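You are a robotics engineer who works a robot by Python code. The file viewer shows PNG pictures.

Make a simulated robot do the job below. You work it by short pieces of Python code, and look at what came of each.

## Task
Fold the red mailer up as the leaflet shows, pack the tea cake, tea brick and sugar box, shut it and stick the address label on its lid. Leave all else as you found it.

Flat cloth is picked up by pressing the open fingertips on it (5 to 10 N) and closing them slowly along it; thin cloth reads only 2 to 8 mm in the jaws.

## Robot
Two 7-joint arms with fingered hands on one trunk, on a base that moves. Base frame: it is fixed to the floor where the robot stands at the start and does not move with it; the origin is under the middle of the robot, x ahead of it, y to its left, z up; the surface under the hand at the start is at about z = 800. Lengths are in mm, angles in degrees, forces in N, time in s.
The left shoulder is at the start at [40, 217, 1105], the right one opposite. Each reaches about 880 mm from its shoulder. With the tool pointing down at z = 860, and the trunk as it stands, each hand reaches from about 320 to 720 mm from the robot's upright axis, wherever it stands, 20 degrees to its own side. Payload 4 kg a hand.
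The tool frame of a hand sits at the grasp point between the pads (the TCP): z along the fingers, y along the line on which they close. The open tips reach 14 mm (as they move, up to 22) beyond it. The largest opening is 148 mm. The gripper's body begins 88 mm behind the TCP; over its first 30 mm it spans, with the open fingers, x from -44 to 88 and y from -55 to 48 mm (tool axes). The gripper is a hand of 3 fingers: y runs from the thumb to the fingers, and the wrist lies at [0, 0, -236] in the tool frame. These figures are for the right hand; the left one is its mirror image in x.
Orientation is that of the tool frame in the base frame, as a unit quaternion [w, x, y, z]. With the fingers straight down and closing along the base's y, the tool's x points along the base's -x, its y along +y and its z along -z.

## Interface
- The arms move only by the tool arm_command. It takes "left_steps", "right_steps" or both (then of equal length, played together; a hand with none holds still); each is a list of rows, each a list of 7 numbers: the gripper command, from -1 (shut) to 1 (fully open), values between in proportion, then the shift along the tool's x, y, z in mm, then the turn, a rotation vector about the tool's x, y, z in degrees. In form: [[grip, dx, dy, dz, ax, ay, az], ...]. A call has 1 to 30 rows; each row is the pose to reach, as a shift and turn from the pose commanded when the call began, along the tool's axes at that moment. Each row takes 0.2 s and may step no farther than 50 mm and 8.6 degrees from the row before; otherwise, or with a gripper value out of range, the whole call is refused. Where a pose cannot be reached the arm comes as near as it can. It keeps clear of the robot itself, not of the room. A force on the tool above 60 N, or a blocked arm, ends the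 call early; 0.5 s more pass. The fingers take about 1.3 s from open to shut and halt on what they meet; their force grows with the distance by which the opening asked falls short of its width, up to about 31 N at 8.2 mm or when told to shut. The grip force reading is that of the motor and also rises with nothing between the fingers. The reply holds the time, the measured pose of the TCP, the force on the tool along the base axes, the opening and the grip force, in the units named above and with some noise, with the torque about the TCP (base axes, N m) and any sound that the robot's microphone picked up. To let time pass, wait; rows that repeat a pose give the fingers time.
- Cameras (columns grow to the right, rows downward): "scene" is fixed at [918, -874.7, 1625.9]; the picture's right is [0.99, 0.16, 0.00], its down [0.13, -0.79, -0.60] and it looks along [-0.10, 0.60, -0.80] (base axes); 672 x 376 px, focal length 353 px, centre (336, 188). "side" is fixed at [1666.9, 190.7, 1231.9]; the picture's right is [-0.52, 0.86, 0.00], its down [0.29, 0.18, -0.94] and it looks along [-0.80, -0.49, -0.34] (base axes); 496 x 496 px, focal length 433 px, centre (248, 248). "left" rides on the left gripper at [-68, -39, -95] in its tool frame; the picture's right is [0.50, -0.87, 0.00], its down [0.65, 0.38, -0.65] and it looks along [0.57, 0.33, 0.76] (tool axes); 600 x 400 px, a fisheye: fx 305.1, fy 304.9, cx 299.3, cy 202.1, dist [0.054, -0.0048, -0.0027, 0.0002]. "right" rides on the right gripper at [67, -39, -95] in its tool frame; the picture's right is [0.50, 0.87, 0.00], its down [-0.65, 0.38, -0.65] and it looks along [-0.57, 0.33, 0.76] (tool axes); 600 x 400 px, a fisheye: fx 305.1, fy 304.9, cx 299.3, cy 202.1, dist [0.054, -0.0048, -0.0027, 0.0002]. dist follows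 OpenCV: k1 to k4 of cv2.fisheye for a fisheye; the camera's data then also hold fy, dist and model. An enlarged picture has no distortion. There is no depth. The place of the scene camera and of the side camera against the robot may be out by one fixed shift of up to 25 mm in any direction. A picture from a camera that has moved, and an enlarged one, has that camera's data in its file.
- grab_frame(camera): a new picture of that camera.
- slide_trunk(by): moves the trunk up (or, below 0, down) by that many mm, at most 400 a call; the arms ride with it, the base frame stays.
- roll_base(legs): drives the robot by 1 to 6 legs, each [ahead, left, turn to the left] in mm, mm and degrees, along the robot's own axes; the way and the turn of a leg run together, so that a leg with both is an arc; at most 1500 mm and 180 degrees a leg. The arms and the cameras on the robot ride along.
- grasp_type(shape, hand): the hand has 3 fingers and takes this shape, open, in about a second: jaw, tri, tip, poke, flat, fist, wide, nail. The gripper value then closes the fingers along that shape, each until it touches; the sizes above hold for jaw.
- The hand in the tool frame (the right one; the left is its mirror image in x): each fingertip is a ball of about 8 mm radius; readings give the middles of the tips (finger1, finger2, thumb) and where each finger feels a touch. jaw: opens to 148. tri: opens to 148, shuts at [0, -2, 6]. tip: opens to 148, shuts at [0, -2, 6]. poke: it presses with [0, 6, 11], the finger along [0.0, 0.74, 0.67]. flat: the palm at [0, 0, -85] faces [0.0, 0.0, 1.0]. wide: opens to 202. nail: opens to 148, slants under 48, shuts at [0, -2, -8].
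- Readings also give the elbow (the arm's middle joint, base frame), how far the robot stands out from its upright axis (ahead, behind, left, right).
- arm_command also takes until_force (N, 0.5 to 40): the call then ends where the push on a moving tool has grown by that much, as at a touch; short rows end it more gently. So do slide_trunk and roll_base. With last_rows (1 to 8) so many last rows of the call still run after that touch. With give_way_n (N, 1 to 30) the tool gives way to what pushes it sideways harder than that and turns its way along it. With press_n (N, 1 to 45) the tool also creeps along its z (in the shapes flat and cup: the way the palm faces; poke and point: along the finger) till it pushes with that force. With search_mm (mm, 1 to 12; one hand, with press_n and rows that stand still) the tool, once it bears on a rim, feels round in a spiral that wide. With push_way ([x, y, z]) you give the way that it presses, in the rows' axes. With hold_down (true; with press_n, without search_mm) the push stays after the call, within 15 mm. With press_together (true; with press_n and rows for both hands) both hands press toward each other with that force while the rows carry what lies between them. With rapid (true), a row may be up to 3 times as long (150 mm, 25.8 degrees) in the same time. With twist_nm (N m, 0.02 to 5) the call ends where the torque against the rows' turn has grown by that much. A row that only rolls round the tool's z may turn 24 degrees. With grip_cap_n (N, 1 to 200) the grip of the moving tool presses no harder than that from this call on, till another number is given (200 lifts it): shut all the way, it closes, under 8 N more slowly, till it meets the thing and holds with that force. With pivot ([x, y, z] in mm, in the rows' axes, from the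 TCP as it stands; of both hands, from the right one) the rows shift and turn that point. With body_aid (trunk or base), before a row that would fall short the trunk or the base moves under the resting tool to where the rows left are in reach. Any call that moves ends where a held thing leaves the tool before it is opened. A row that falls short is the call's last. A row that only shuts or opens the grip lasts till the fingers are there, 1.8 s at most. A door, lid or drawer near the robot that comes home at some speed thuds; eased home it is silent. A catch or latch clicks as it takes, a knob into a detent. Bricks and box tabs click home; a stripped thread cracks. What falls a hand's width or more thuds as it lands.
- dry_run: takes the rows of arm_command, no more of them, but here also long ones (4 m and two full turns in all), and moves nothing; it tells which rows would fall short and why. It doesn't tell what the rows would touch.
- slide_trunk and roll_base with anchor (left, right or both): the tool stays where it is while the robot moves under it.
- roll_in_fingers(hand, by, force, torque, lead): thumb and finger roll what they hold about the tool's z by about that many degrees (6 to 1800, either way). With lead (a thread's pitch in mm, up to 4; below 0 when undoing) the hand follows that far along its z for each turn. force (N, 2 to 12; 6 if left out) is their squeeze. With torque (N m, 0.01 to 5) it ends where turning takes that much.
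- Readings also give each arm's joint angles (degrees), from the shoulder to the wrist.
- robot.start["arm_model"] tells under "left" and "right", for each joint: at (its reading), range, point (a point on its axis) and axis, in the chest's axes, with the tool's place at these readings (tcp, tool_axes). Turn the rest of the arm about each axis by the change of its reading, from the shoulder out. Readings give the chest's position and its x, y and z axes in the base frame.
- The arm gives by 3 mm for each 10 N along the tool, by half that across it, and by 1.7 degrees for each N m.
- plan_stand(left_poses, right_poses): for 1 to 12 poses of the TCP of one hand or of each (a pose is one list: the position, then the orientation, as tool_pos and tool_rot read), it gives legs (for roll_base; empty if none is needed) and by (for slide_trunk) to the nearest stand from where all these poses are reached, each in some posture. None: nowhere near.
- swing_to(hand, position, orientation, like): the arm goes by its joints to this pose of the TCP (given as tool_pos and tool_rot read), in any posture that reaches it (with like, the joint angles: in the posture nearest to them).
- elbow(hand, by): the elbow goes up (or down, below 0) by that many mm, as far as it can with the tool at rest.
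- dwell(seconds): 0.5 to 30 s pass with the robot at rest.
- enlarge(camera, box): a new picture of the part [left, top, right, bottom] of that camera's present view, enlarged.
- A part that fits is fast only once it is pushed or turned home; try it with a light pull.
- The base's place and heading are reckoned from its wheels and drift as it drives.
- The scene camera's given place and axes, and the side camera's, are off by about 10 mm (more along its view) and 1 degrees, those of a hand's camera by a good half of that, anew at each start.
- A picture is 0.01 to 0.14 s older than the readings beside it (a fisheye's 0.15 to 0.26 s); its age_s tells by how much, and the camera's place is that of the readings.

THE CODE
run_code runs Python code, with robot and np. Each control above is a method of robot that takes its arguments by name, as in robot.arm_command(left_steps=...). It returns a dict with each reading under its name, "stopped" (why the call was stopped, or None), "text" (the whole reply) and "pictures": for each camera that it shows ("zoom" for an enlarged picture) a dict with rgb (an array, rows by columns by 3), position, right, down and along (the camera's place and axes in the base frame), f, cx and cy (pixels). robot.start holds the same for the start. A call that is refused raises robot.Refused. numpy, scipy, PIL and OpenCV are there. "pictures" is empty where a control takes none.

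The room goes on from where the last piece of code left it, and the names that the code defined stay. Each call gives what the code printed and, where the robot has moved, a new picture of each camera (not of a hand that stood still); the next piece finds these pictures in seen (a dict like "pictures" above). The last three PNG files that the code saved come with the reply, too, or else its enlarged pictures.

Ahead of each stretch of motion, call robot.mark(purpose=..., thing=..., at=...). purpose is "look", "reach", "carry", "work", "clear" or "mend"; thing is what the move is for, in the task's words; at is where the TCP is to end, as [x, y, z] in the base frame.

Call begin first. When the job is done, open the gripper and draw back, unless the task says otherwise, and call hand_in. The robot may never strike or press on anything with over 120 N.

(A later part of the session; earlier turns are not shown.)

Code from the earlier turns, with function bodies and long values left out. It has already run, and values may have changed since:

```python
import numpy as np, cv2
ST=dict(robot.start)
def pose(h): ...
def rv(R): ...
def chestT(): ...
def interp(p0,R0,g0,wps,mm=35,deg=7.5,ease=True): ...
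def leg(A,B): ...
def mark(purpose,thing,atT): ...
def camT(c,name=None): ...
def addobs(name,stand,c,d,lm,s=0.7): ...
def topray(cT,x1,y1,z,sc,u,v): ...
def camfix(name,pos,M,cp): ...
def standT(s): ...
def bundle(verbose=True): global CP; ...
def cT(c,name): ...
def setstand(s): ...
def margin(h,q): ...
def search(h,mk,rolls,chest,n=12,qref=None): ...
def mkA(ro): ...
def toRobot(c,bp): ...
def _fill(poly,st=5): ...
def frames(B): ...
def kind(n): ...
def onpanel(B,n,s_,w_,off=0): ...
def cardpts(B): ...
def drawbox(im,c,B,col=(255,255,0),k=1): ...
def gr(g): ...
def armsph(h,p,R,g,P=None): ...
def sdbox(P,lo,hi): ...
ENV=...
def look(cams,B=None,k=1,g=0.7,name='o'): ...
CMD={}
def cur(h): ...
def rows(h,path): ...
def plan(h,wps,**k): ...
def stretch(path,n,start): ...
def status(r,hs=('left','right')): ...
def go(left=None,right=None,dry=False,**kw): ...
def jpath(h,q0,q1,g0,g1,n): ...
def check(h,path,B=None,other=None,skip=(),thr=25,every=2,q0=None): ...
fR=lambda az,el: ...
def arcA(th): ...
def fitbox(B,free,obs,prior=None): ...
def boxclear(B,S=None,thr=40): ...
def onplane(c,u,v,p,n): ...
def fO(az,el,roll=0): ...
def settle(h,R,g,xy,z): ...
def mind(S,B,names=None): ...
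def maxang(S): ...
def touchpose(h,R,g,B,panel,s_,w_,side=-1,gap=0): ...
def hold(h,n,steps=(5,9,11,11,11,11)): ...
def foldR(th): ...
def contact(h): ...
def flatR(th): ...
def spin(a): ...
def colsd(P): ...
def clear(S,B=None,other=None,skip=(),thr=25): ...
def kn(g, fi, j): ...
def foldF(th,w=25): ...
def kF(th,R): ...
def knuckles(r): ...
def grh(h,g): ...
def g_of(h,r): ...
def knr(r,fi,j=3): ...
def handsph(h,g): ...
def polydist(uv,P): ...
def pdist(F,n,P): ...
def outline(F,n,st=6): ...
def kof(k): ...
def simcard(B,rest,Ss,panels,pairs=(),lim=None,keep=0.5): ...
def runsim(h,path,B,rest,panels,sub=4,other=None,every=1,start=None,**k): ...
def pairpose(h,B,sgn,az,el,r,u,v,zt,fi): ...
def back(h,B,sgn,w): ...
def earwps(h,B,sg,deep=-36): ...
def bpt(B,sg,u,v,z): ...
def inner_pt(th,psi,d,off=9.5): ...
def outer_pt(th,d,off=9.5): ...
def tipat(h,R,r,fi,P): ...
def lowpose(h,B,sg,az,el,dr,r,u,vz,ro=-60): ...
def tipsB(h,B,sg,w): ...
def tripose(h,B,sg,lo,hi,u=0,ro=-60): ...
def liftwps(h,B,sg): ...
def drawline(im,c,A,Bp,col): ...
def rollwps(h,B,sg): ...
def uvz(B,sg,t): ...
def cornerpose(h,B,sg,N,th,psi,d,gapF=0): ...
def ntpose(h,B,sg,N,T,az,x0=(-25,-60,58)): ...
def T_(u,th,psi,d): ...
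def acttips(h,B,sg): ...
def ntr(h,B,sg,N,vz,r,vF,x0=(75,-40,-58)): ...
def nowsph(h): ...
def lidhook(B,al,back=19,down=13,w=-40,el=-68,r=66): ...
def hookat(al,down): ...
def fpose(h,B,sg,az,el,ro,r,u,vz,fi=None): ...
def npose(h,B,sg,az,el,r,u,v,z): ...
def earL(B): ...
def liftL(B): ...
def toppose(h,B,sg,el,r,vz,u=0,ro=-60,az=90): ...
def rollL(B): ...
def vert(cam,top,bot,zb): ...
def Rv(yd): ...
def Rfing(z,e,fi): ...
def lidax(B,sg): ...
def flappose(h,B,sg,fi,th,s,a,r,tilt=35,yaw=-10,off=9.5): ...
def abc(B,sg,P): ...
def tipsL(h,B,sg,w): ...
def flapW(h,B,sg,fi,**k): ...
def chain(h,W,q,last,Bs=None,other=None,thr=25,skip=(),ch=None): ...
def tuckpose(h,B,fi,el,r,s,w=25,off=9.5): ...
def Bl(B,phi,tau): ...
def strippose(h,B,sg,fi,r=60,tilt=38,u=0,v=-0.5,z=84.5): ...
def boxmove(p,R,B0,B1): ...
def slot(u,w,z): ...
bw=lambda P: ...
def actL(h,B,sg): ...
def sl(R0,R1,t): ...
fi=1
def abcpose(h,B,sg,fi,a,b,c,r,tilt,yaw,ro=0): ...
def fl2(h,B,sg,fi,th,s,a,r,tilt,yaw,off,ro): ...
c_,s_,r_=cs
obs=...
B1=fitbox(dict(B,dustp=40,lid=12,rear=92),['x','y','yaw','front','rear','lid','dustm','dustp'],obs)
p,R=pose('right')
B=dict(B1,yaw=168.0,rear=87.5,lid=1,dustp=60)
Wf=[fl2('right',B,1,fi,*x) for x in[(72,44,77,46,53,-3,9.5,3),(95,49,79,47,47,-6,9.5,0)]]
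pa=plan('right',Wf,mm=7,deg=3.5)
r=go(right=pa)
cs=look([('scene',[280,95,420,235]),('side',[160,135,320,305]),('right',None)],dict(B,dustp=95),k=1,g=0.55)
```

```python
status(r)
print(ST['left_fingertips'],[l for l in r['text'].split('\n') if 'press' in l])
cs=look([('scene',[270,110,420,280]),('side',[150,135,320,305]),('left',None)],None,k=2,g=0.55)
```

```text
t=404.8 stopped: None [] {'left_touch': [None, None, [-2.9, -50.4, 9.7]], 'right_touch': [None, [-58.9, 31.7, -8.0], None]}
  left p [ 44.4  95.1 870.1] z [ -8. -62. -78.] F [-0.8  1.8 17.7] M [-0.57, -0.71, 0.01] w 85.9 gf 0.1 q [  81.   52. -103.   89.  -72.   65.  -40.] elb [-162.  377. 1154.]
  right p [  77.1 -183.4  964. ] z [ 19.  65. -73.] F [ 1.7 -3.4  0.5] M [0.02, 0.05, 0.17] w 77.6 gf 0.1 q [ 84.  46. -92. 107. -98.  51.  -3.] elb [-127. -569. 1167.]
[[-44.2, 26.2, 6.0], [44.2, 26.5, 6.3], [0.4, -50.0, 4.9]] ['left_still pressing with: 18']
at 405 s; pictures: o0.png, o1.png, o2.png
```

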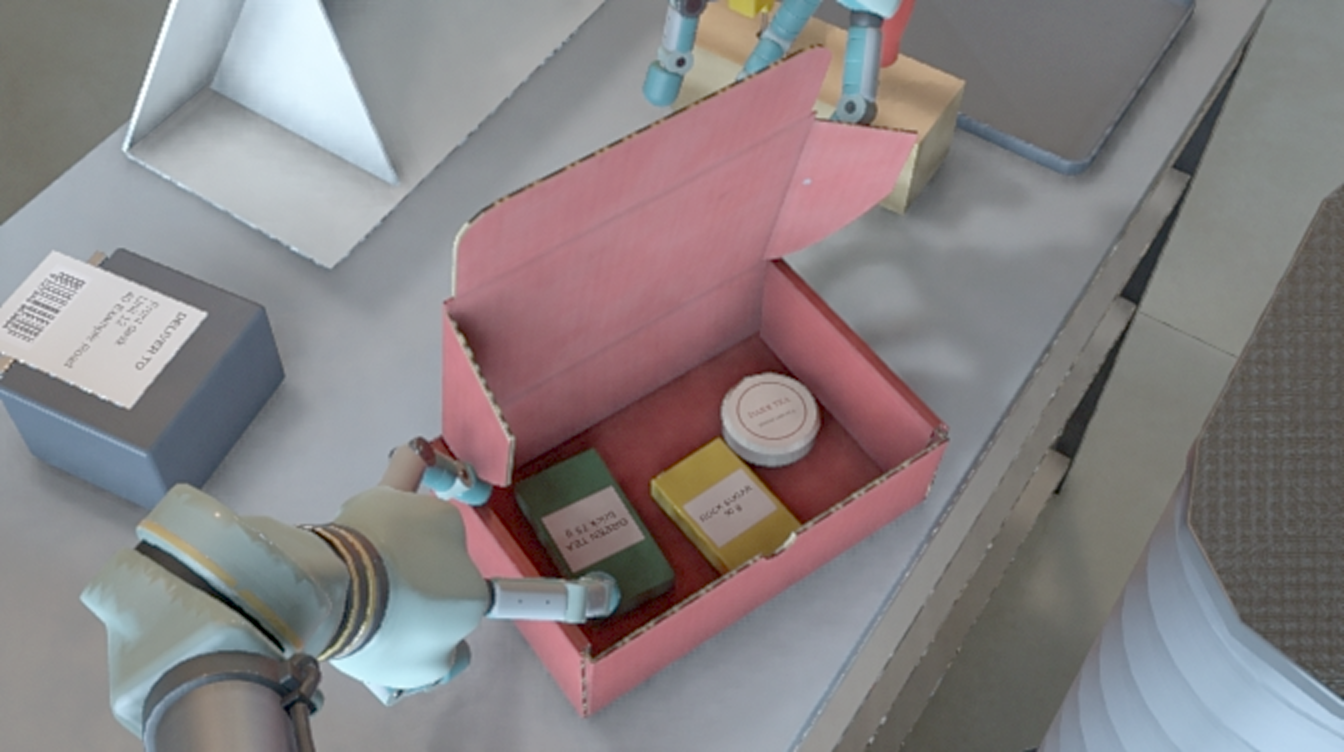

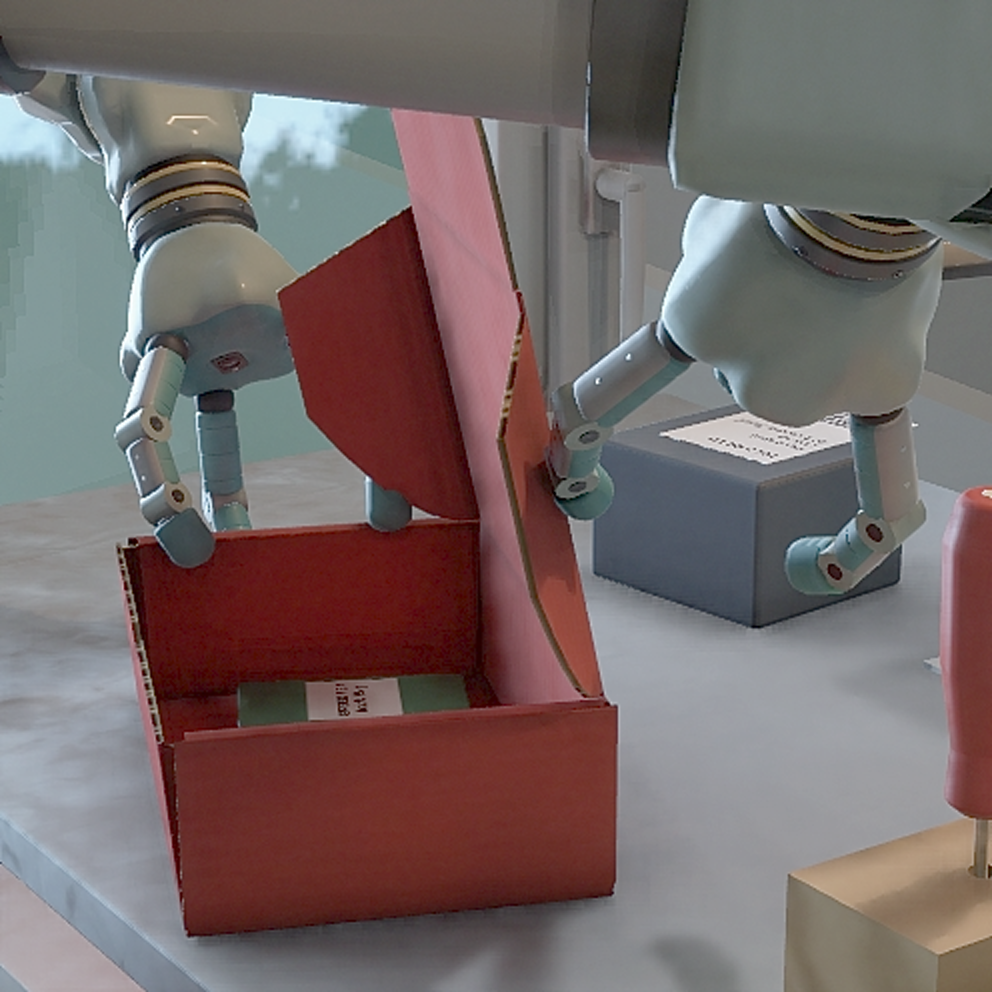

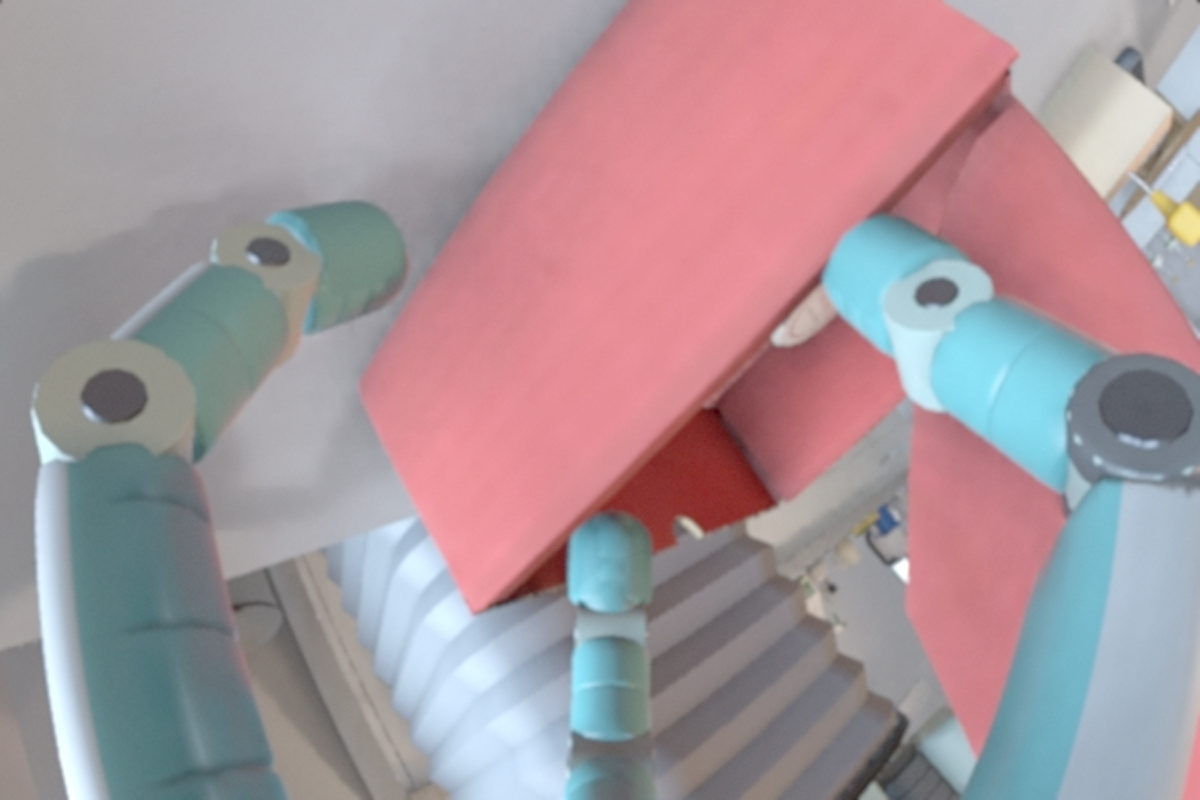

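```python
c_,s_,l_=cs
obs=[(s_,187/2,936/2,'sidep',-1.5,80,-1.5),(s_,613/2,894/2,'sidep',-1.5,-80,-1.5),(s_,177/2,744/2,'sidep',75,80,-1.5),(s_,617/2,707/2,'sidep',75,-80,-1.5),(s_,119/2,546/2,'front',73.5,-119,-1),(s_,501/2,440/2,'dustp',65,123),(s_,535/2,598/2,'dustp',65,68),(s_,519/2,291/2,'lid',152,111.3),(s_,279/2,293/2,'dustm',65,123),(s_,307/2,417/2,'dustm',65,68),(s_,411/2,208/2,'dustm',0,145),
(c_,948/2,435/2,'front',73.5,119),(c_,444/2,300/2,'lid',152,-111.3),(c_,513/2,438/2,'dustm',65,123),(c_,917/2,133/2,'dustp',65,123),(c_,765/2,260/2,'lid',0,111.3),(c_,584/2,717/2,'sidem',-1.5,80,-1.5),(c_,584/2,655/2,'sidem',75,80,-1.5),
(l_,362/2,385/2,'sidem',-1.5,80,-1.5),(l_,474/2,613/2,'sidem',75,80,-1.5),(l_,1016/2,55/2,'sidem',75,-80,-1.5)]
B1=fitbox(dict(B,yaw=157,dustp=40,lid=10,rear=92),['x','y','yaw','front','rear','lid','dustm','dustp'],obs)
print(actL('right',B1,1),acttips('left',B1,-1))
p,R=pose('right');print('touch',abc(B1,1,p+R@np.array(ST['right_touch'][1])))
print([bpt(B1,sg_,u_,0,0) for sg_ in(1,-1) for u_ in(-80,80)])
Bq=dict(B1,rear=87,lid=0,dustp=90,dustm=90)
TW=[(93,0,-55,22,58),(88,25,-50,12,58),(82,60,-35,12,56),(68,112,-38,26,46),(45,114,-45,28,43),(19,110,-55,30,42)]
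cpn,cRn=chestT()
for h_,fis,dxs in(('right',(1,),(0,)),('left',(0,1,2),(0,-120))):
  for dx_ in dxs:
    for f_ in fis:
        print(h_,f_,dx_)
        W=[tuckpose(h_,Bl(Bq,p_,t_),f_,e_,r_,s__,w=0) for p_,t_,e_,r_,s__ in TW]
        chain(h_,W,np.array(ST[h_+'_joint angles'],float),(pose(h_)[0]+[dx_,0,0],pose(h_)[1],0),None,ch=(cpn+[dx_,0,0],cRn),thr=14)
```

```text
{'x': np.float64(8.1), 'y': np.float64(-36.5), 'yaw': np.float64(158.3), 'front': np.float64(86.3), 'rear': np.float64(91.7), 'lid': np.float64(9.2), 'dustm': np.float64(88.3), 'dustp': np.float64(22.6)} res [2.1 2.1 1.1 0.4 0.2 0.6 0.8 3.  0.6 1.5 1.9 2.2 2.5 0.7 0.3 2.3 1.7 2.1 2.5 4.5 3. ]
[[42.5, 21.2, -78.9], [80.7, 1.0, -9.4], [96.9, -36.2, -79.9]] [[-21.7, 49.5, 31.7], [-54.5, -18.3, 78.0], [31.6, 0.3, 82.0]]
touch [95.6 12.5  5.7]
[array([-111.2, -120. ,  801.5]), array([  37.5, -179.1,  801.5]), array([-21.3, 106.2, 801.5]), array([127.4,  47.1, 801.5])]
right 1 0
  [  92.  -70. 1084.] [ 119.   -3. -111.   94. -124.   98.   26.] elb [ -80. -281. 1367.] e0 
  [  55.  -55. 1085.] [ 122.   -7. -111.  101. -127.  102.   35.] elb [ -92. -254. 1380.] e0 
  [  12.  -38. 1055.] [ 122.  -20. -116.  108. -139.  112.   51.] elb [-115. -176. 1368.] e0 
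  [-17. -26. 986.] [ 108.  -22. -116.  108. -152.  124.   49.] elb [ -87. -164. 1289.] e0 
  [-51. -13. 941.] [  99.  -22. -114.  108. -156.  127.   48.] elb [ -78. -163. 1240.] e0 
  [-72.  -5. 880.] [  94.  -22. -117.  105. -148.  113.   56.] elb [ -74. -166. 1208.] e0 
left 0 0
  [  92.  -70. 1084.] [ 119.   26. -112.  116. -124.   68.   -3.] elb [-100.  241. 1353.] e0 
  [  55.  -55. 1085.] [ 120.   30. -113.  129. -136.   71.    8.] elb [-113.  264. 1355.] e0 
  [  12.  -38. 1055.] [ 112.   35. -112.  144. -164.   86.   16.] elb [-109.  295. 1304.] e24 
  [-17. -26. 986.] [ 105.   37. -116.  144. -164.   84.   15.] elb [-105.  305. 1268.] e45 
  [-51. -13. 941.] [ 101.   37. -119.  144. -164.   84.   15.] elb [ -99.  304. 1242.] e47 
  [-72.  -5. 880.] [  95.   36. -123.  144. -164.   85.   15.] elb [ -92.  298. 1209.] e45 
left 1 0
  [  92.  -70. 1084.] [ 112.   28. -103.  116. -129.   78.  111.] elb [ -90.  250. 1320.] e0 
  [  55.  -55. 1085.] [ 113.   32. -104.  129. -139.   80.  121.] elb [-103.  274. 1321.] e0 
  [  12.  -38. 1055.] [ 112.   35. -112.  144. -164.   86.  136.] elb [-109.  295. 1305.] e24 
  [-17. -26. 986.] [ 105.   37. -116.  144. -164.   84.  135.] elb [-104.  305. 1268.] e45 
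  [-51. -13. 941.] [ 101.   37. -119.  144. -164.   84.  135.] elb [ -99.  304. 1242.] e47 
  [-72.  -5. 880.] [  95.   35. -123.  144. -164.   85.  135.] elb [ -92.  298. 1210.] e45 
left 2 0
  [  92.  -70. 1084.] [ 122.   25. -116.  116. -122.   64. -120.] elb [-106.  234. 1370.] e0 
  [  55.  -55. 1085.] [ 124.   29. -117.  129. -135.   67. -108.] elb [-119.  257. 1373.] e0 
  [  12.  -38. 1055.] [ 112.   35. -112.  144. -164.   86. -104.] elb [-109.  295. 1305.] e24 
  [-17. -26. 986.] [ 105.   37. -116.  144. -164.   84. -105.] elb [-105.  305. 1268.] e44 
  [-51. -13. 941.] [ 101.   37. -119.  144. -164.   84. -105.] elb [ -99.  304. 1242.] e47 
  [-72.  -5. 880.] [  95.   36. -123.  144. -164.   85. -105.] elb [ -92.  298. 1209.] e45 
left 0 -120
  [  92.  -70. 1084.] [ 112.   20. -112.   87. -112.   62.  -26.] elb [-193.  205. 1322.] e0 
  [  55.  -55. 1085.] [ 114.   26. -113.  102. -124.   60.  -12.] elb [-210.  243. 1329.] e0 
  [  12.  -38. 1055.] [ 106.   35. -113.  124. -164.   68.   12.] elb [-220.  294. 1276.] e1 
  [-17. -26. 986.] [  94.   40. -107.  125. -164.   72.    3.] elb [-225.  316. 1214.] e18 
  [-51. -13. 941.] [  92.   40. -109.  128. -164.   74.    3.] elb [-227.  320. 1198.] e17 
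  [-72.  -5. 880.] [  93.   35. -121.  126. -164.   69.   12.] elb [-210.  294. 1201.] e12 
left 1 -120
  [  92.  -70. 1084.] [ 111.   20. -110.   87. -113.   63.   93.] elb [-192.  206. 1318.] e0 
  [  55.  -55. 1085.] [ 113.   27. -112.  102. -125.   61.  108.] elb [-209.  245. 1324.] e0 
  [  12.  -38. 1055.] [ 106.   35. -113.  124. -164.   68.  132.] elb [-220.  294. 1276.] e1 
  [-17. -26. 986.] [  94.   40. -107.  125. -164.   72.  123.] elb [-225.  316. 1214.] e18 
  [-51. -13. 941.] [  92.   40. -109.  128. -164.   74.  123.] elb [-227.  319. 1198.] e17 
  [-72.  -5. 880.] [  93.   35. -121.  126. -164.   69.  132.] elb [-210.  294. 1201.] e11 
left 2 -120
  [  92.  -70. 1084.] [ 113.   20. -113.   87. -110.   61. -146.] elb [-195.  203. 1326.] e0 
  [  55.  -55. 1085.] [ 115.   26. -114.  102. -123.   59. -131.] elb [-211.  241. 1334.] e0 
  [  12.  -38. 1055.] [ 106.   35. -113.  124. -164.   68. -108.] elb [-220.  294. 1276.] e1 
  [-17. -26. 986.] [  94.   40. -107.  125. -164.   72. -117.] elb [-225.  316. 1214.] e18 
  [-51. -13. 941.] [  92.   40. -109.  128. -164.   74. -117.] elb [-227.  320. 1198.] e17 
  [-72.  -5. 880.] [  93.   35. -121.  126. -164.   69. -109.] elb [-210.  294. 1201.] e11
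at 405 s; pictures: none, as the robot has not moved
```

```python
B=dict(B1,rear=87,lid=1.5,dustp=10,dustm=90);BOX=B
def Bs_(th): return dict(B,rear=np.interp(th,[10,20,60,100],[87,92,91,87]),lid=np.interp(th,[10,20,60,100],[1.5,5,4,1]),dustp=th)
SP=[(10,58,74,55,54,22,26,15),(20,58,72,55,54,22,9.5,15),(40,57,72,54,54,18,9.5,10),(65,56,74,52,52,10,9.5,4),(92,55,77,48,47,0,9.5,0),(118,53,81,44,42,-6,9.5,0),(136,52,83,38,38,-6,9.5,0),(152,51,84,30,35,-5,9.5,0)]
Wf=[fl2('right',Bs_(x[0]),1,fi,*x) for x in SP]
p,R,g=cur('right');o_,ea,eb,ec=lidax(B1,1)
WR=[(p-ec*22+eb*6,sl(R,Wf[0][1],0.3),g),(Wf[0][0]-eb*14-ec*2,sl(R,Wf[0][1],0.8),Wf[0][2]),Wf[0]]
paR=plan('right',WR,mm=12,deg=5)
bs=runsim('right',paR,B1,dict(dustp=10,lid=1.5,rear=87),['dustp','lid'],every=1,lim=dict(dustp=175,rear=92))
o=check('right',paR,None,nowsph('left'),every=1,thr=30)
paR2=interp(*Wf[0],Wf[1:],mm=9,deg=4)
bs=runsim('right',paR2,B,dict(dustp=10,lid=0,rear=80),['dustp','lid'],every=1,lim=dict(dustp=175,rear=92),start=Wf[0])
o=check('right',paR2,bs,nowsph('left'),every=2,thr=30,q0=o[-1][0])
```

```text
0 [  86. -189.  965.] r47 {'dustp': 17, 'lid': 7, 'rear': 88} dustp/tip2(1,82,-1) lid/tip2(82,115,-1)
1 [  95. -196.  966.] r47 {'dustp': 12, 'lid': 4, 'rear': 87}
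2 [  97. -204.  965.] r49 {'dustp': 11, 'lid': 4, 'rear': 87}
3 [  98. -215.  958.] r52 {'dustp': 10, 'lid': 4, 'rear': 87}
4 [  99. -225.  952.] r55 {'dustp': 10, 'lid': 4, 'rear': 87}
5 [  95. -235.  952.] r55 {'dustp': 10, 'lid': 4, 'rear': 87}
6 [  92. -239.  952.] r55 {'dustp': 10, 'lid': 4, 'rear': 87}
0 [  86. -189.  965.] [ 83.  45. -92. 103. -94.  52.  -9.] elb [-123. -563. 1167.]  
1 [  95. -196.  966.] [ 84.  44. -92.  99. -90.  56. -16.] elb [-119. -559. 1170.]  
2 [  97. -204.  965.] [ 84.  44. -92.  96. -87.  59. -23.] elb [-118. -557. 1171.]  red/body:29
3 [  98. -215.  958.] [ 84.  43. -92.  93. -85.  63. -29.] elb [-117. -555. 1171.]  yel/f1:20 red/body:21
4 [  99. -225.  952.] [ 84.  43. -93.  90. -84.  66. -35.] elb [-115. -554. 1171.]  yel/f1:10 red/body:13
5 [  95. -235.  952.] [ 85.  43. -93.  89. -83.  69. -39.] elb [-116. -555. 1174.]  yel/f1:7 red/body:7
6 [  92. -239.  952.] [ 85.  43. -94.  89. -83.  70. -41.] elb [-117. -556. 1175.]  red/body:6 yel/f1:8
0 [  87. -237.  953.] r55 {'dustp': 11, 'lid': 1, 'rear': 82} dustp/tip2(60,74,-1)
1 [  79. -233.  955.] r55 {'dustp': 12, 'lid': 3, 'rear': 84} dustp/tip2(60,74,-1)
2 [  71. -230.  956.] r55 {'dustp': 14, 'lid': 5, 'rear': 86} dustp/tip2(59,73,-1)
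3 [  64. -226.  956.] r55 {'dustp': 15, 'lid': 7, 'rear': 88} dustp/tip2(58,73,-1)
4 [  56. -222.  956.] r55 {'dustp': 17, 'lid': 9, 'rear': 89} dustp/tip2(58,72,-1)
5 [  49. -218.  956.] r55 {'dustp': 15, 'lid': 9, 'rear': 85}
6 [  41. -213.  953.] r54 {'dustp': 11, 'lid': 6, 'rear': 80}
7 [  35. -208.  953.] r54 {'dustp': 10, 'lid': 6, 'rear': 81} lid/tipT(101,103,-1)
8 [  29. -200.  953.] r53 {'dustp': 10, 'lid': 7, 'rear': 82} lid/tipT(100,100,-1)
9 [  28. -193.  954.] r51 {'dustp': 10, 'lid': 7, 'rear': 83} lid/tipT(101,97,-1)
10 [  30. -185.  956.] r50 {'dustp': 10, 'lid': 7, 'rear': 82} lid/tipT(103,92,-1)
11 [  32. -178.  958.] r48 {'dustp': 10, 'lid': 7, 'rear': 82} lid/tipT(106,88,-1)
12 [  36. -171.  961.] r46 {'dustp': 10, 'lid': 7, 'rear': 82} lid/tipT(109,82,-1)
13 [  40. -163.  963.] r45 {'dustp': 10, 'lid': 7, 'rear': 82} lid/tipT(112,76,-1)
14 [  44. -156.  964.] r42 {'dustp': 10, 'lid': 7, 'rear': 82} dustp/tip1(5,57,-1) lid/tipT(112,70,-1)
15 [  49. -149.  965.] r39 {'dustp': 10, 'lid': 4, 'rear': 84} dustp/body(79,124,+1) PEN2 lid/tipT(112,64,-1)
16 [  54. -142.  965.] r33 {'dustp': 49, 'lid': -9, 'rear': 92} lid/tipT(110,60,-1)
17 [  56. -139.  965.] r30 {'dustp': 48, 'lid': -5, 'rear': 91} dustp/body(66,129,-1)
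0 [  87. -237.  953.] [ 86.  44. -94.  91. -84.  69. -39.] elb [-119. -559. 1177.]  dustp/tip2:0 red/body:7 yel/f1:13
2 [  71. -230.  956.] [ 87.  46. -94.  98. -88.  65. -31.] elb [-126. -568. 1181.]  dustp/tip2:0 red/body:12
4 [  56. -222.  956.] [ 87.  47. -96. 105. -94.  62. -24.] elb [-130. -573. 1185.]  dustp/tip2:0 red/body:19
6 [  41. -213.  953.] [ 87.  48. -96. 111. -99.  59. -12.] elb [-134. -577. 1184.]  lid/tipT:3 dustp/th:4 tuck/th:14 red/body:27
8 [  29. -200.  953.] [  86.   49.  -96.  116. -106.   55.    4.] elb [-138. -581. 1177.]  lid/tipT:0 dustp/th:3 tuck/th:13
10 [  30. -185.  956.] [  83.   49.  -94.  119. -112.   51.   16.] elb [-140. -582. 1165.]  lid/tipT:0 dustp/th:6 tuck/th:10
12 [  36. -171.  961.] [  80.   48.  -92.  120. -119.   48.   26.] elb [-140. -579. 1154.]  lid/tipT:0 dustp/tip1:4 tuck/th:7
14 [  44. -156.  964.] [  77.   47.  -90.  121. -126.   45.   33.] elb [-138. -574. 1141.]  dustp/tip1:0 lid/tipT:0 tuck/th:4
16 [  54. -142.  965.] [  74.   46.  -88.  119. -127.   40.   34.] elb [-137. -570. 1125.]  tuck/th:-1 lid/tipT:0 dustp/body:1
17 [  56. -139.  965.] [  73.   46.  -88.  118. -126.   38.   34.] elb [-137. -569. 1122.]  dustp/body:0 lid/tipT:4 tuck/th:6
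at 405 s; pictures: none, as the robot has not moved
```

```python
def envd(S,names=('red','yel','block')): return min((sdbox(S[:,:3],*ENV[n])-S[:,3]).min() for n in names)
def lead(w,Bx,sg,fi,h='right'):
    p,R,g=w;r=grh(h,g);o,s,w_,n=frames(Bx)['dust'+('p' if sg>0 else 'm')];K=[p+R@knr(r,fi,j) for j in range(4)]
    return [(K[3]-K[j])@n for j in(2,1)]
res=[]
for th,off in((20,24),(20,9.5),(40,9.5),(65,9.5)):
    res=[]
    for tilt in(40,46,52,58,64):
        for yaw in(0,10,20,30,40,50,60):
            for ro in(-15,0,15,30):
                for r_ in(45,55):
                    Bx=Bs_(th if off<20 else 10);w=fl2('right',Bx,1,fi,Bx['dustp'],57,73,r_,tilt,yaw,off,ro);S=armsph('right',*w,None);S=np.vstack([S])
                    ld=lead(w,Bx,1,fi);oth=min(pdist(frames(Bx),n,S[~np.isin(S[:,4],(fi,fi+10)),:3]).__sub__(S[~np.isin(S[:,4],(fi,fi+10)),3]).min() for n in('lid','tuck','dustp','rear','sidep'))
                    if ld[0]>6 and ld[1]>8 and oth>8: res.append((round(envd(S)),tilt,yaw,ro,r_,np.round(ld),round(oth)))
    print(th,off);[print('  ',x) for x in sorted(res,key=lambda x:-min(x[0],28)*3+x[2]*0.5+abs(x[3])*0.2)[:6]]
```

```text
20 24
   (29, 46, 50, 30, 55, array([11., 25.]), 39)
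   (29, 52, 50, 30, 55, array([ 9., 20.]), 42)
   (27, 40, 50, 30, 55, array([12., 29.]), 35)
   (31, 40, 60, 30, 45, array([12., 28.]), 25)
   (37, 40, 60, 30, 55, array([14., 33.]), 29)
   (32, 46, 60, 30, 45, array([10., 24.]), 29)
20 9.5
   (36, 52, 20, 30, 55, array([ 6., 13.]), 27)
   (28, 46, 30, 30, 55, array([ 9., 21.]), 23)
   (36, 52, 30, 30, 55, array([ 8., 18.]), 25)
   (46, 58, 30, 30, 55, array([ 6., 14.]), 26)
   (26, 46, 20, 30, 55, array([ 7., 16.]), 27)
   (32, 58, 40, 15, 55, array([ 7., 15.]), 44)
40 9.5
   (28, 46, 0, 15, 55, array([ 7., 16.]), 30)
   (31, 52, 0, 15, 55, array([ 6., 13.]), 30)
   (37, 40, 0, 30, 55, array([ 9., 20.]), 10)
   (44, 46, 0, 30, 55, array([ 8., 18.]), 10)
   (49, 52, 0, 30, 55, array([ 7., 16.]), 10)
   (34, 52, 10, 15, 55, array([ 8., 18.]), 30)
65 9.5
   (31, 46, 0, 0, 45, array([10., 24.]), 12)
   (29, 46, 0, 0, 55, array([12., 28.]), 27)
   (43, 52, 0, 0, 45, array([ 8., 20.]), 12)
   (39, 52, 0, 0, 55, array([10., 24.]), 27)
   (50, 58, 0, 0, 45, array([ 7., 16.]), 12)
   (40, 58, 0, 0, 55, array([ 9., 20.]), 27)
at 405 s; pictures: none, as the robot has not moved
```

```python
SP=[(10,58,74,55,55,38,22,30),(20,58,72,55,54,32,9.5,30),(40,57,72,55,52,15,9.5,17),(65,56,74,53,50,4,9.5,4),(92,55,77,48,46,-2,9.5,0),(118,53,81,44,42,-6,9.5,0),(136,52,83,38,38,-6,9.5,0),(152,51,84,30,35,-5,9.5,0)]
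Wf=[fl2('right',Bs_(x[0]),1,fi,*x) for x in SP]
p,R,g=cur('right');o_,ea,eb,ec=lidax(B1,1)
tip0=p+R@knr(grh('right',g),fi);tip1=Wf[0][0]+Wf[0][1]@knr(55,fi)
def viatip(P,t,r_): return tipat('right',sl(R,Wf[0][1],t),r_,fi,P)
WR=[viatip(tip0-ec*20+eb*8,0.25,49),viatip(tip0*0.4+tip1*0.6-ec*16,0.65,53),Wf[0]]
paR=plan('right',WR,mm=14,deg=6)
o=check('right',paR,B,nowsph('left'),every=1,thr=30)
paR2=interp(*Wf[0],Wf[1:],mm=9,deg=4)
o=check('right',paR2,None,nowsph('left'),every=2,thr=30,q0=o[-1][0])
CMD.pop('left',None);pL,RL,gL=cur('left')
sp=strippose('left',B,-1,1,r=64,tilt=38,u=-8,v=-2.5,z=84.5)
paL=plan('left',[(pL+[0,0,16],RL,gL),(sp[0]+[0,0,13],sp[1],sp[2])],mm=8,deg=4)
o=check('left',paL,B,None,every=1,thr=15)
```

```text
0 [  88. -188.  964.] [ 83.  44. -92. 102. -93.  53. -12.] elb [-121. -561. 1167.]  dustp/tip2:-8 lid/tip2:-5
1 [  97. -194.  966.] [ 84.  43. -91.  96. -87.  58. -24.] elb [-114. -552. 1169.]  dustp/f2:-3 lid/tip2:4
2 [ 100. -201.  965.] [ 85.  41. -92.  91. -83.  64. -36.] elb [-108. -545. 1172.]  dustp/tip2:7 lid/tip2:15
3 [ 101. -209.  962.] [ 85.  40. -92.  86. -81.  70. -46.] elb [-102. -537. 1174.]  dustp/tip2:13 lid/tip2:28 yel/f1:29
4 [ 100. -215.  959.] [ 86.  38. -93.  82. -80.  76. -55.] elb [ -96. -528. 1177.]  dustp/tip2:17 yel/f1:26 red/body:29
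5 [  92. -219.  955.] [ 87.  37. -95.  80. -80.  80. -62.] elb [ -92. -522. 1180.]  dustp/tip2:15 yel/f1:25 red/body:27
6 [  87. -220.  954.] [ 87.  36. -95.  79. -80.  82. -64.] elb [ -91. -519. 1181.]  dustp/tip2:13 yel/f1:24 red/body:25
0 [  81. -217.  955.] [ 87.  37. -95.  83. -81.  79. -61.] elb [ -94. -525. 1182.]  red/body:25 yel/f1:29
2 [  63. -208.  958.] [ 88.  40. -95.  93. -85.  72. -51.] elb [-105. -541. 1186.]  
4 [  51. -204.  960.] [ 88.  43. -95. 101. -90.  67. -43.] elb [-113. -553. 1189.]  
6 [  45. -205.  959.] [ 87.  46. -95. 107. -94.  62. -31.] elb [-125. -567. 1185.]  
8 [  40. -206.  959.] [  86.   48.  -95.  112. -100.   57.  -18.] elb [-136. -579. 1180.]  
10 [  34. -205.  957.] [  85.   50.  -94.  116. -106.   54.   -4.] elb [-144. -587. 1175.]  
12 [  28. -200.  956.] [  83.   50.  -94.  120. -114.   53.   10.] elb [-148. -590. 1168.]  
14 [  30. -187.  957.] [  81.   50.  -92.  121. -117.   50.   20.] elb [-147. -587. 1157.]  
16 [  36. -170.  961.] [  78.   48.  -90.  121. -122.   49.   28.] elb [-142. -581. 1147.]  
18 [  45. -156.  964.] [  76.   47.  -88.  121. -126.   46.   32.] elb [-139. -574. 1136.]  
20 [  54. -142.  965.] [  73.   46.  -86.  119. -127.   41.   33.] elb [-139. -569. 1120.]  
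21 [  56. -139.  965.] [  72.   46.  -86.  118. -126.   39.   33.] elb [-138. -568. 1118.]  
0 [ 44.  95. 877.] [  82.   52. -103.   88.  -72.   66.  -40.] elb [-161.  376. 1157.]  stripm/tipT:4 sidem/tipT:4 innerm/tipT:5 earRm/tipT:8 dustm/th:11 earFm/tip1:12
1 [ 44.  95. 885.] [  83.   52. -103.   89.  -72.   67.  -40.] elb [-162.  378. 1161.]  dustm/tipT:7 stripm/tipT:12 sidem/tipT:12 innerm/tip1:13
2 [ 45.  96. 886.] [  83.   51. -103.   87.  -72.   69.  -43.] elb [-157.  373. 1162.]  dustm/tipT:4 stripm/tipT:14 sidem/tipT:14 innerm/tipT:14
3 [ 48.  98. 886.] [  83.   49. -104.   83.  -72.   74.  -49.] elb [-147.  363. 1163.]  dustm/tipT:0 innerm/tip1:13 stripm/tip1:13 sidem/tipT:14
4 [ 53. 102. 885.] [  84.   47. -105.   78.  -72.   80.  -56.] elb [-136.  352. 1164.]  dustm/tipT:-1 innerm/tip1:13 stripm/tip1:13 sidem/tipT:14
5 [ 55. 104. 884.] [  84.   46. -105.   76.  -72.   82.  -59.] elb [-131.  347. 1164.]  dustm/tipT:-1 stripm/tip1:13 sidem/tipT:13 innerm/tip1:13
at 405 s; pictures: none, as the robot has not moved
```

```python
sp=strippose('left',B,-1,1,r=61,tilt=38,u=-13,v=-2.5,z=84.5)
paL=plan('left',[(pL+[0,0,15],RL,gL),(sp[0]+[0,0,14],sp[1],sp[2])],mm=8,deg=4)
mark('mend','right dust flap of the lid',Wf[0][0])
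r=go(right=paR)
mark('mend','red mailer (hold it down)',sp[0])
r=go(left=paL)
print(actL('right',B,1),acttips('left',B,-1))
cs=look([('scene',[270,110,420,280]),('side',[150,135,320,305]),('left',None)],B,k=2,g=0.55)
```

```text
t=406.8 stopped: None [] {'left_touch': [None, None, [-2.9, -51.7, 9.7]]}
  right p [  85.6 -218.8  954.8] z [-18.  55. -81.] F [-0.3 -0.   0.4] M [-0.03, 0.01, -0.02] w 91.9 gf 0.1 q [ 87.  37. -95.  82. -81.  82. -62.] elb [ -91. -521. 1179.]
t=408.6 stopped: None [] {'left_touch': [None, None, [3.8, -68.9, -0.1]]}
  left p [ 50.5 104.7 876.3] z [-25. -56. -79.] F [-0.1  0.6 -0.4] M [-0.02, -0.01, 0.03] w 103.8 gf 0.1 q [  84.   46. -106.   78.  -73.   82.  -57.] elb [-133.  347. 1164.]
[[47.0, 40.5, -97.0], [73.4, 59.3, -9.6], [100.9, -21.3, -50.7]] [[-14.6, 69.1, 34.0], [-64.0, -2.1, 91.0], [41.3, -3.8, 86.6]]
at 409 s; pictures: scene, right, left, side, o0.png, o1.png, o2.png
```

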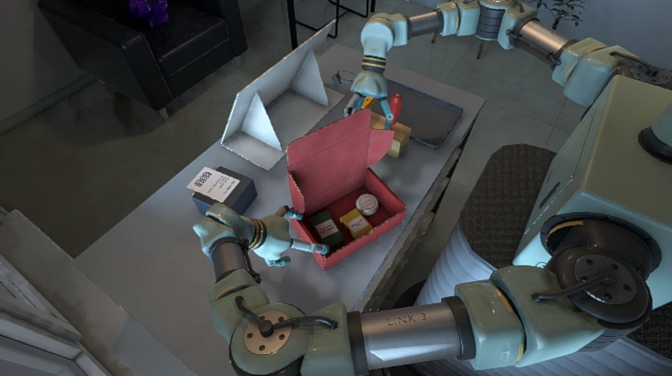

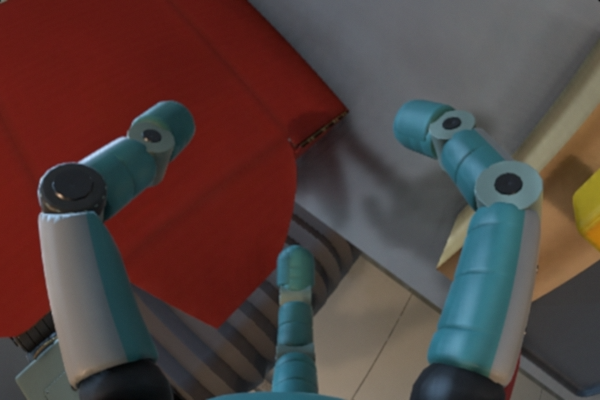

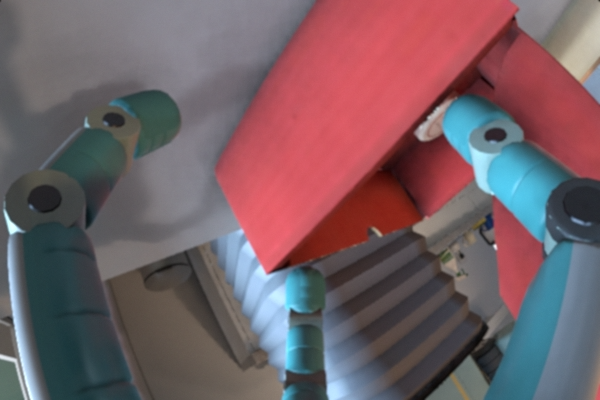

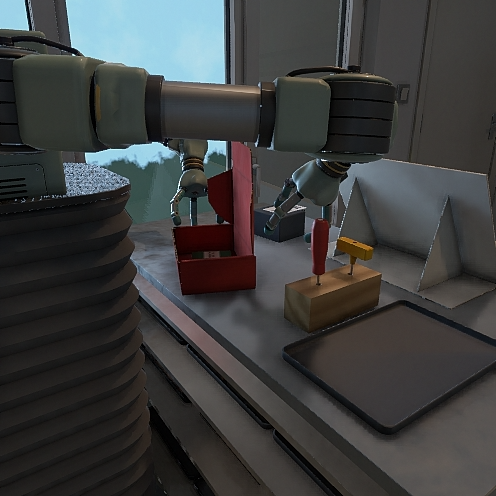

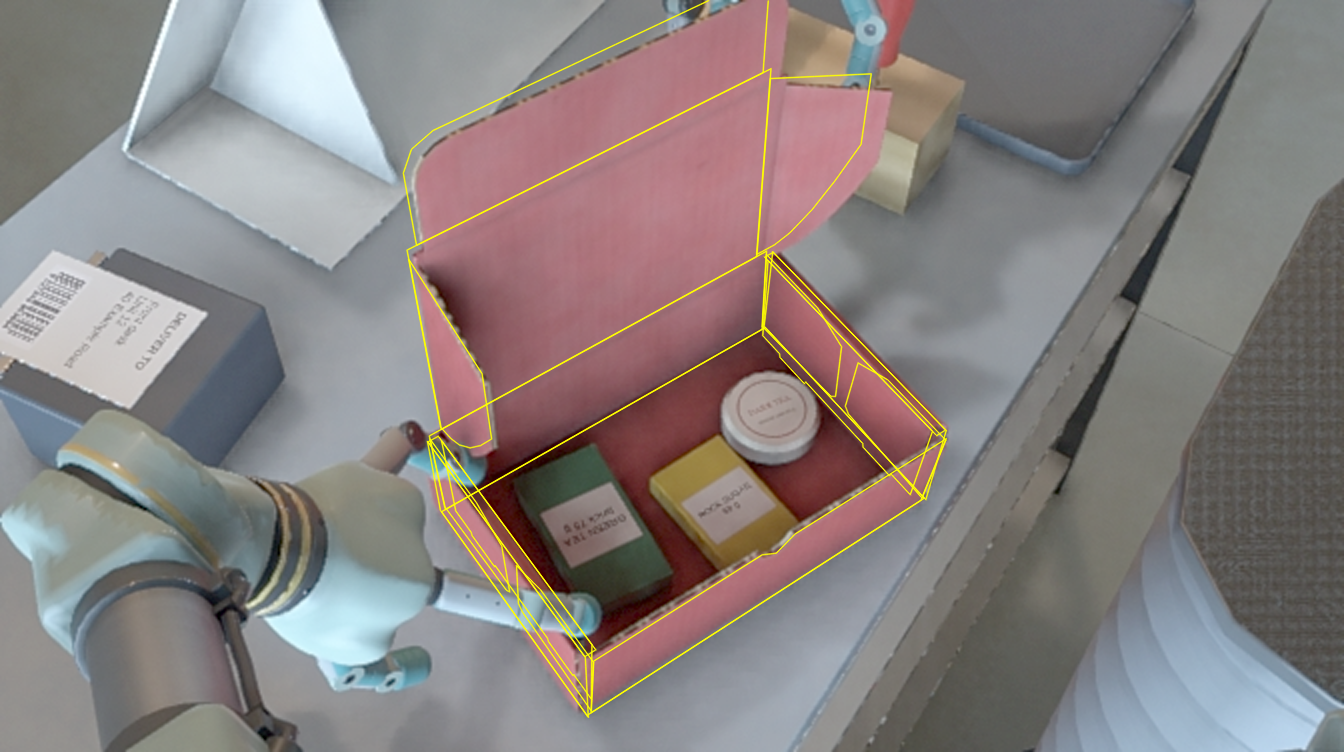

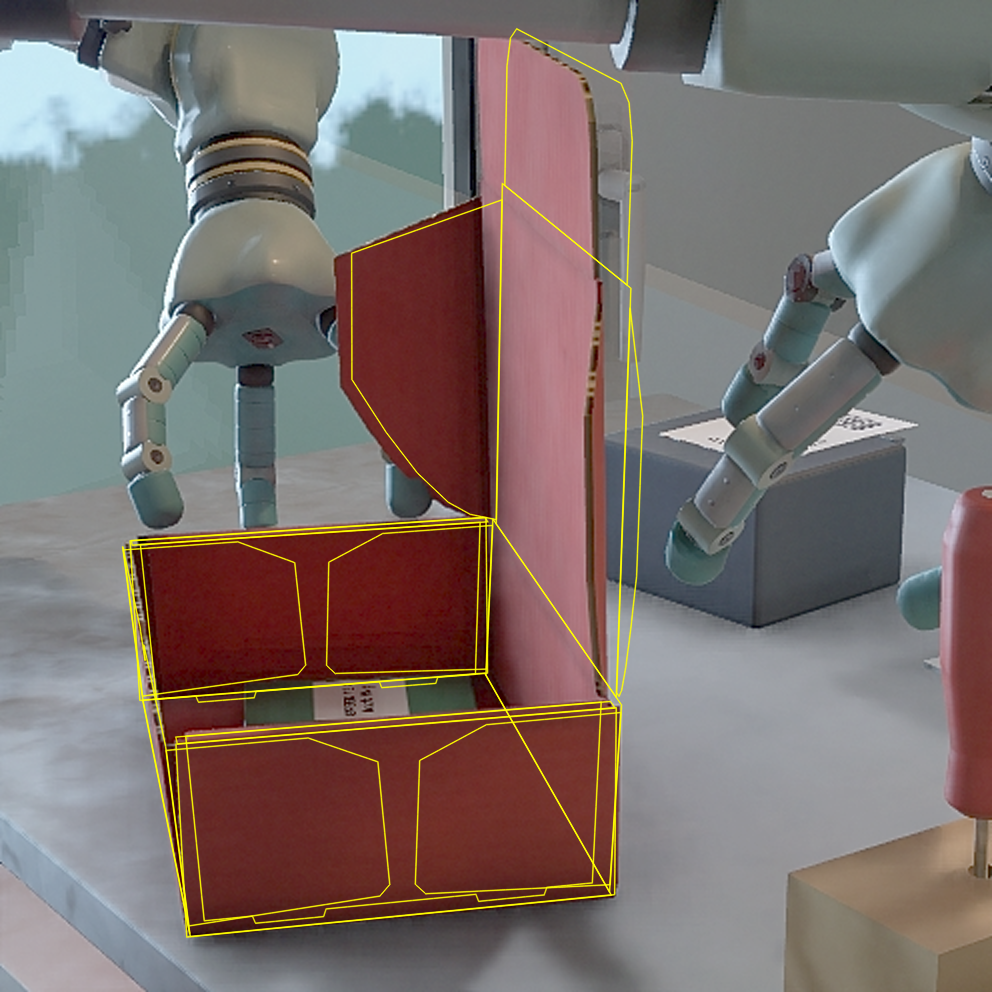

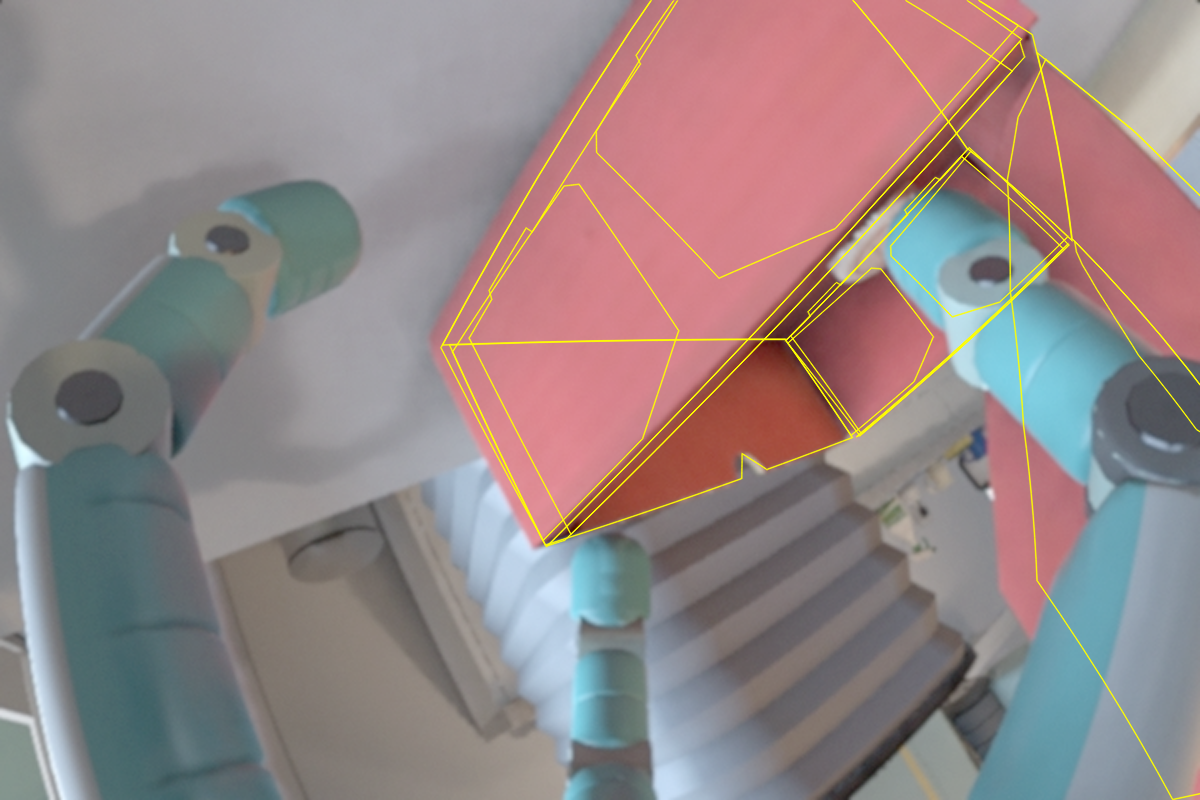

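```python
CMD.pop('left',None)
sp=strippose('left',B,-1,1,r=61,tilt=38,u=-13,v=-0.3,z=84.5)
p,R,g=sp
mark('work','red mailer (hold it down)',p)
r=go(left=[(p+[0,0,d],R,g) for d in (3,1,-2,-4,-5,-5)],press_n=28,hold_down=True,push_way=[float(v) for v in pose('left')[1].T@[0,0,-1]])
print(acttips('left',B,-1),ST['left_fingertips'])
cs=look([('left',None),('side',[150,190,250,290])],B,k=1,g=0.55)
```

```text
t=410.4 stopped: None [] {'left_touch': [None, [51.5, 29.4, 4.0], [-2.7, -62.2, 9.0]]}
  left p [ 53.3 104.6 864. ] z [-20. -61. -77.] F [-3.5  0.3 25.8] M [-1.03, -0.73, 0.18] w 103.7 gf 7.4 q [  81.   47. -103.   77.  -71.   78.  -61.] elb [-139.  353. 1149.]
[[-7.8, 62.3, 24.5], [-60.6, -4.3, 77.8], [44.3, -1.5, 80.6]] [[-45.7, 25.2, 6.3], [54.6, 26.2, 5.8], [-0.1, -63.4, 5.5]]
at 410 s; pictures: scene, left, side, o0.png, o1.png
```

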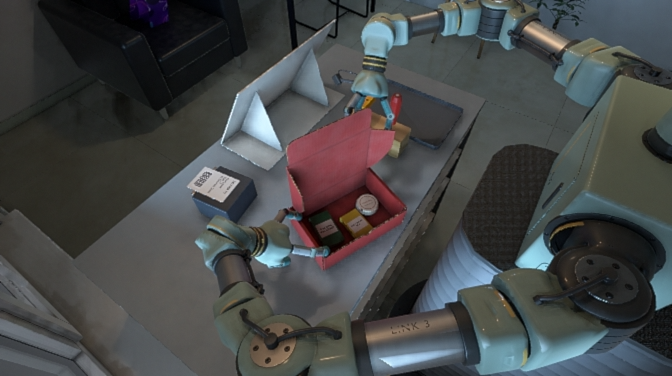

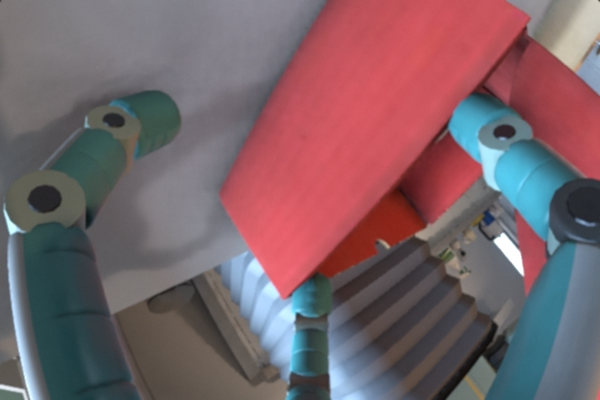

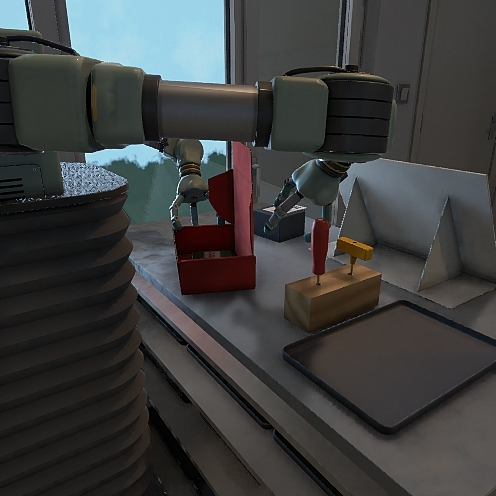

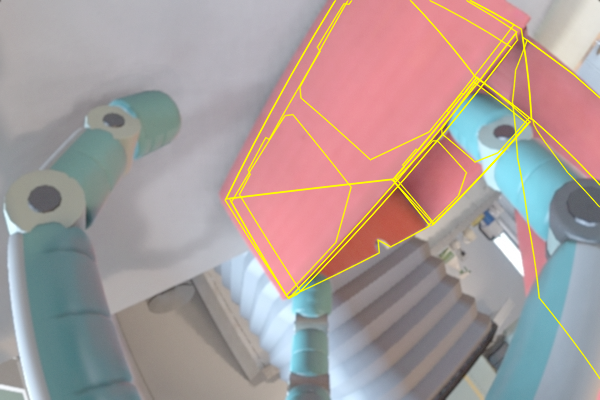

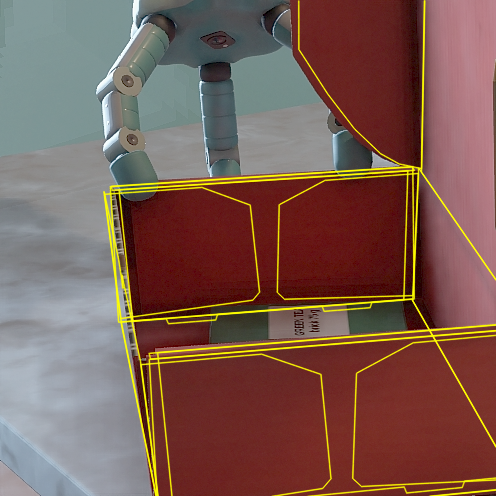

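```python
p,R=pose('left')
for t,c in zip(ST['left_fingertips'],r['left_touch']):
    if c is not None: print('tip',uvz(B,-1,p+R@np.array(t)),'touch',uvz(B,-1,p+R@np.array(c)))
cs=look([('scene',[295,225,345,275]),('left',[230,200,400,340])],None,k=1,g=0.55)
```

```text
tip [-60.6  -4.3  77.8] touch [-61.8   0.1  76.4]
tip [44.3 -1.5 80.6] touch [44.7 -1.5 76.1]
at 410 s; pictures: o0.png, o1.png
```

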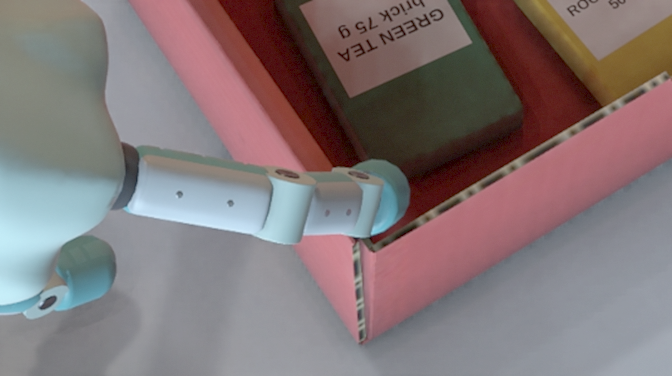

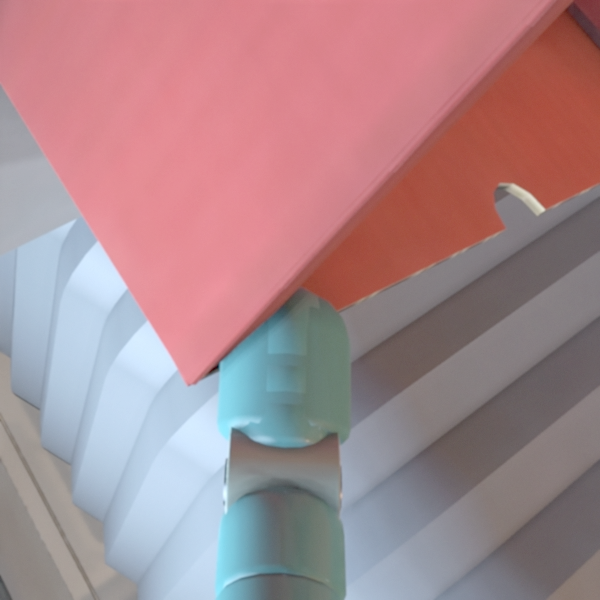

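```python
CMD.pop('right',None)
pa=plan('right',Wf[1:3],mm=8,deg=4);print(len(pa))
mark('work','right dust flap of the lid',Wf[2][0])
r=go(right=pa)
B2=Bs_(40)
print(actL('right',B2,1),acttips('left',B,-1),ST['left_wrist_torque'])
cs=look([('scene',[270,110,420,280]),('side',[150,135,320,305]),('right',None)],B2,k=1,g=0.55)
```

```text
11
t=412.7 stopped: stopped in row 9 (left hand): the held thing left the tool; the commanded pose is now the measured one [] {'left_touch': [[-49.9, 33.3, 14.7], None, [-4.5, -63.7, -13.6]]}
  right p [  47.4 -205.6  960. ] z [  4.  56. -83.] F [ 0.2  0.8 -0.4] M [-0.01, -0.0, 0.03] w 92.0 gf 0.2 q [ 87.  45. -94. 107. -95.  64. -33.] elb [-123. -568. 1183.]
[[49.9, 46.7, -72.8], [72.3, 55.1, 17.3], [105.6, -17.8, -32.9]] [[-8.8, 67.8, 7.1], [-61.8, -1.8, 59.6], [43.8, -2.4, 64.0]] [0.31, 0.36, -0.14]
at 413 s; pictures: scene, right, left, side, o0.png, o1.png, o2.png
```

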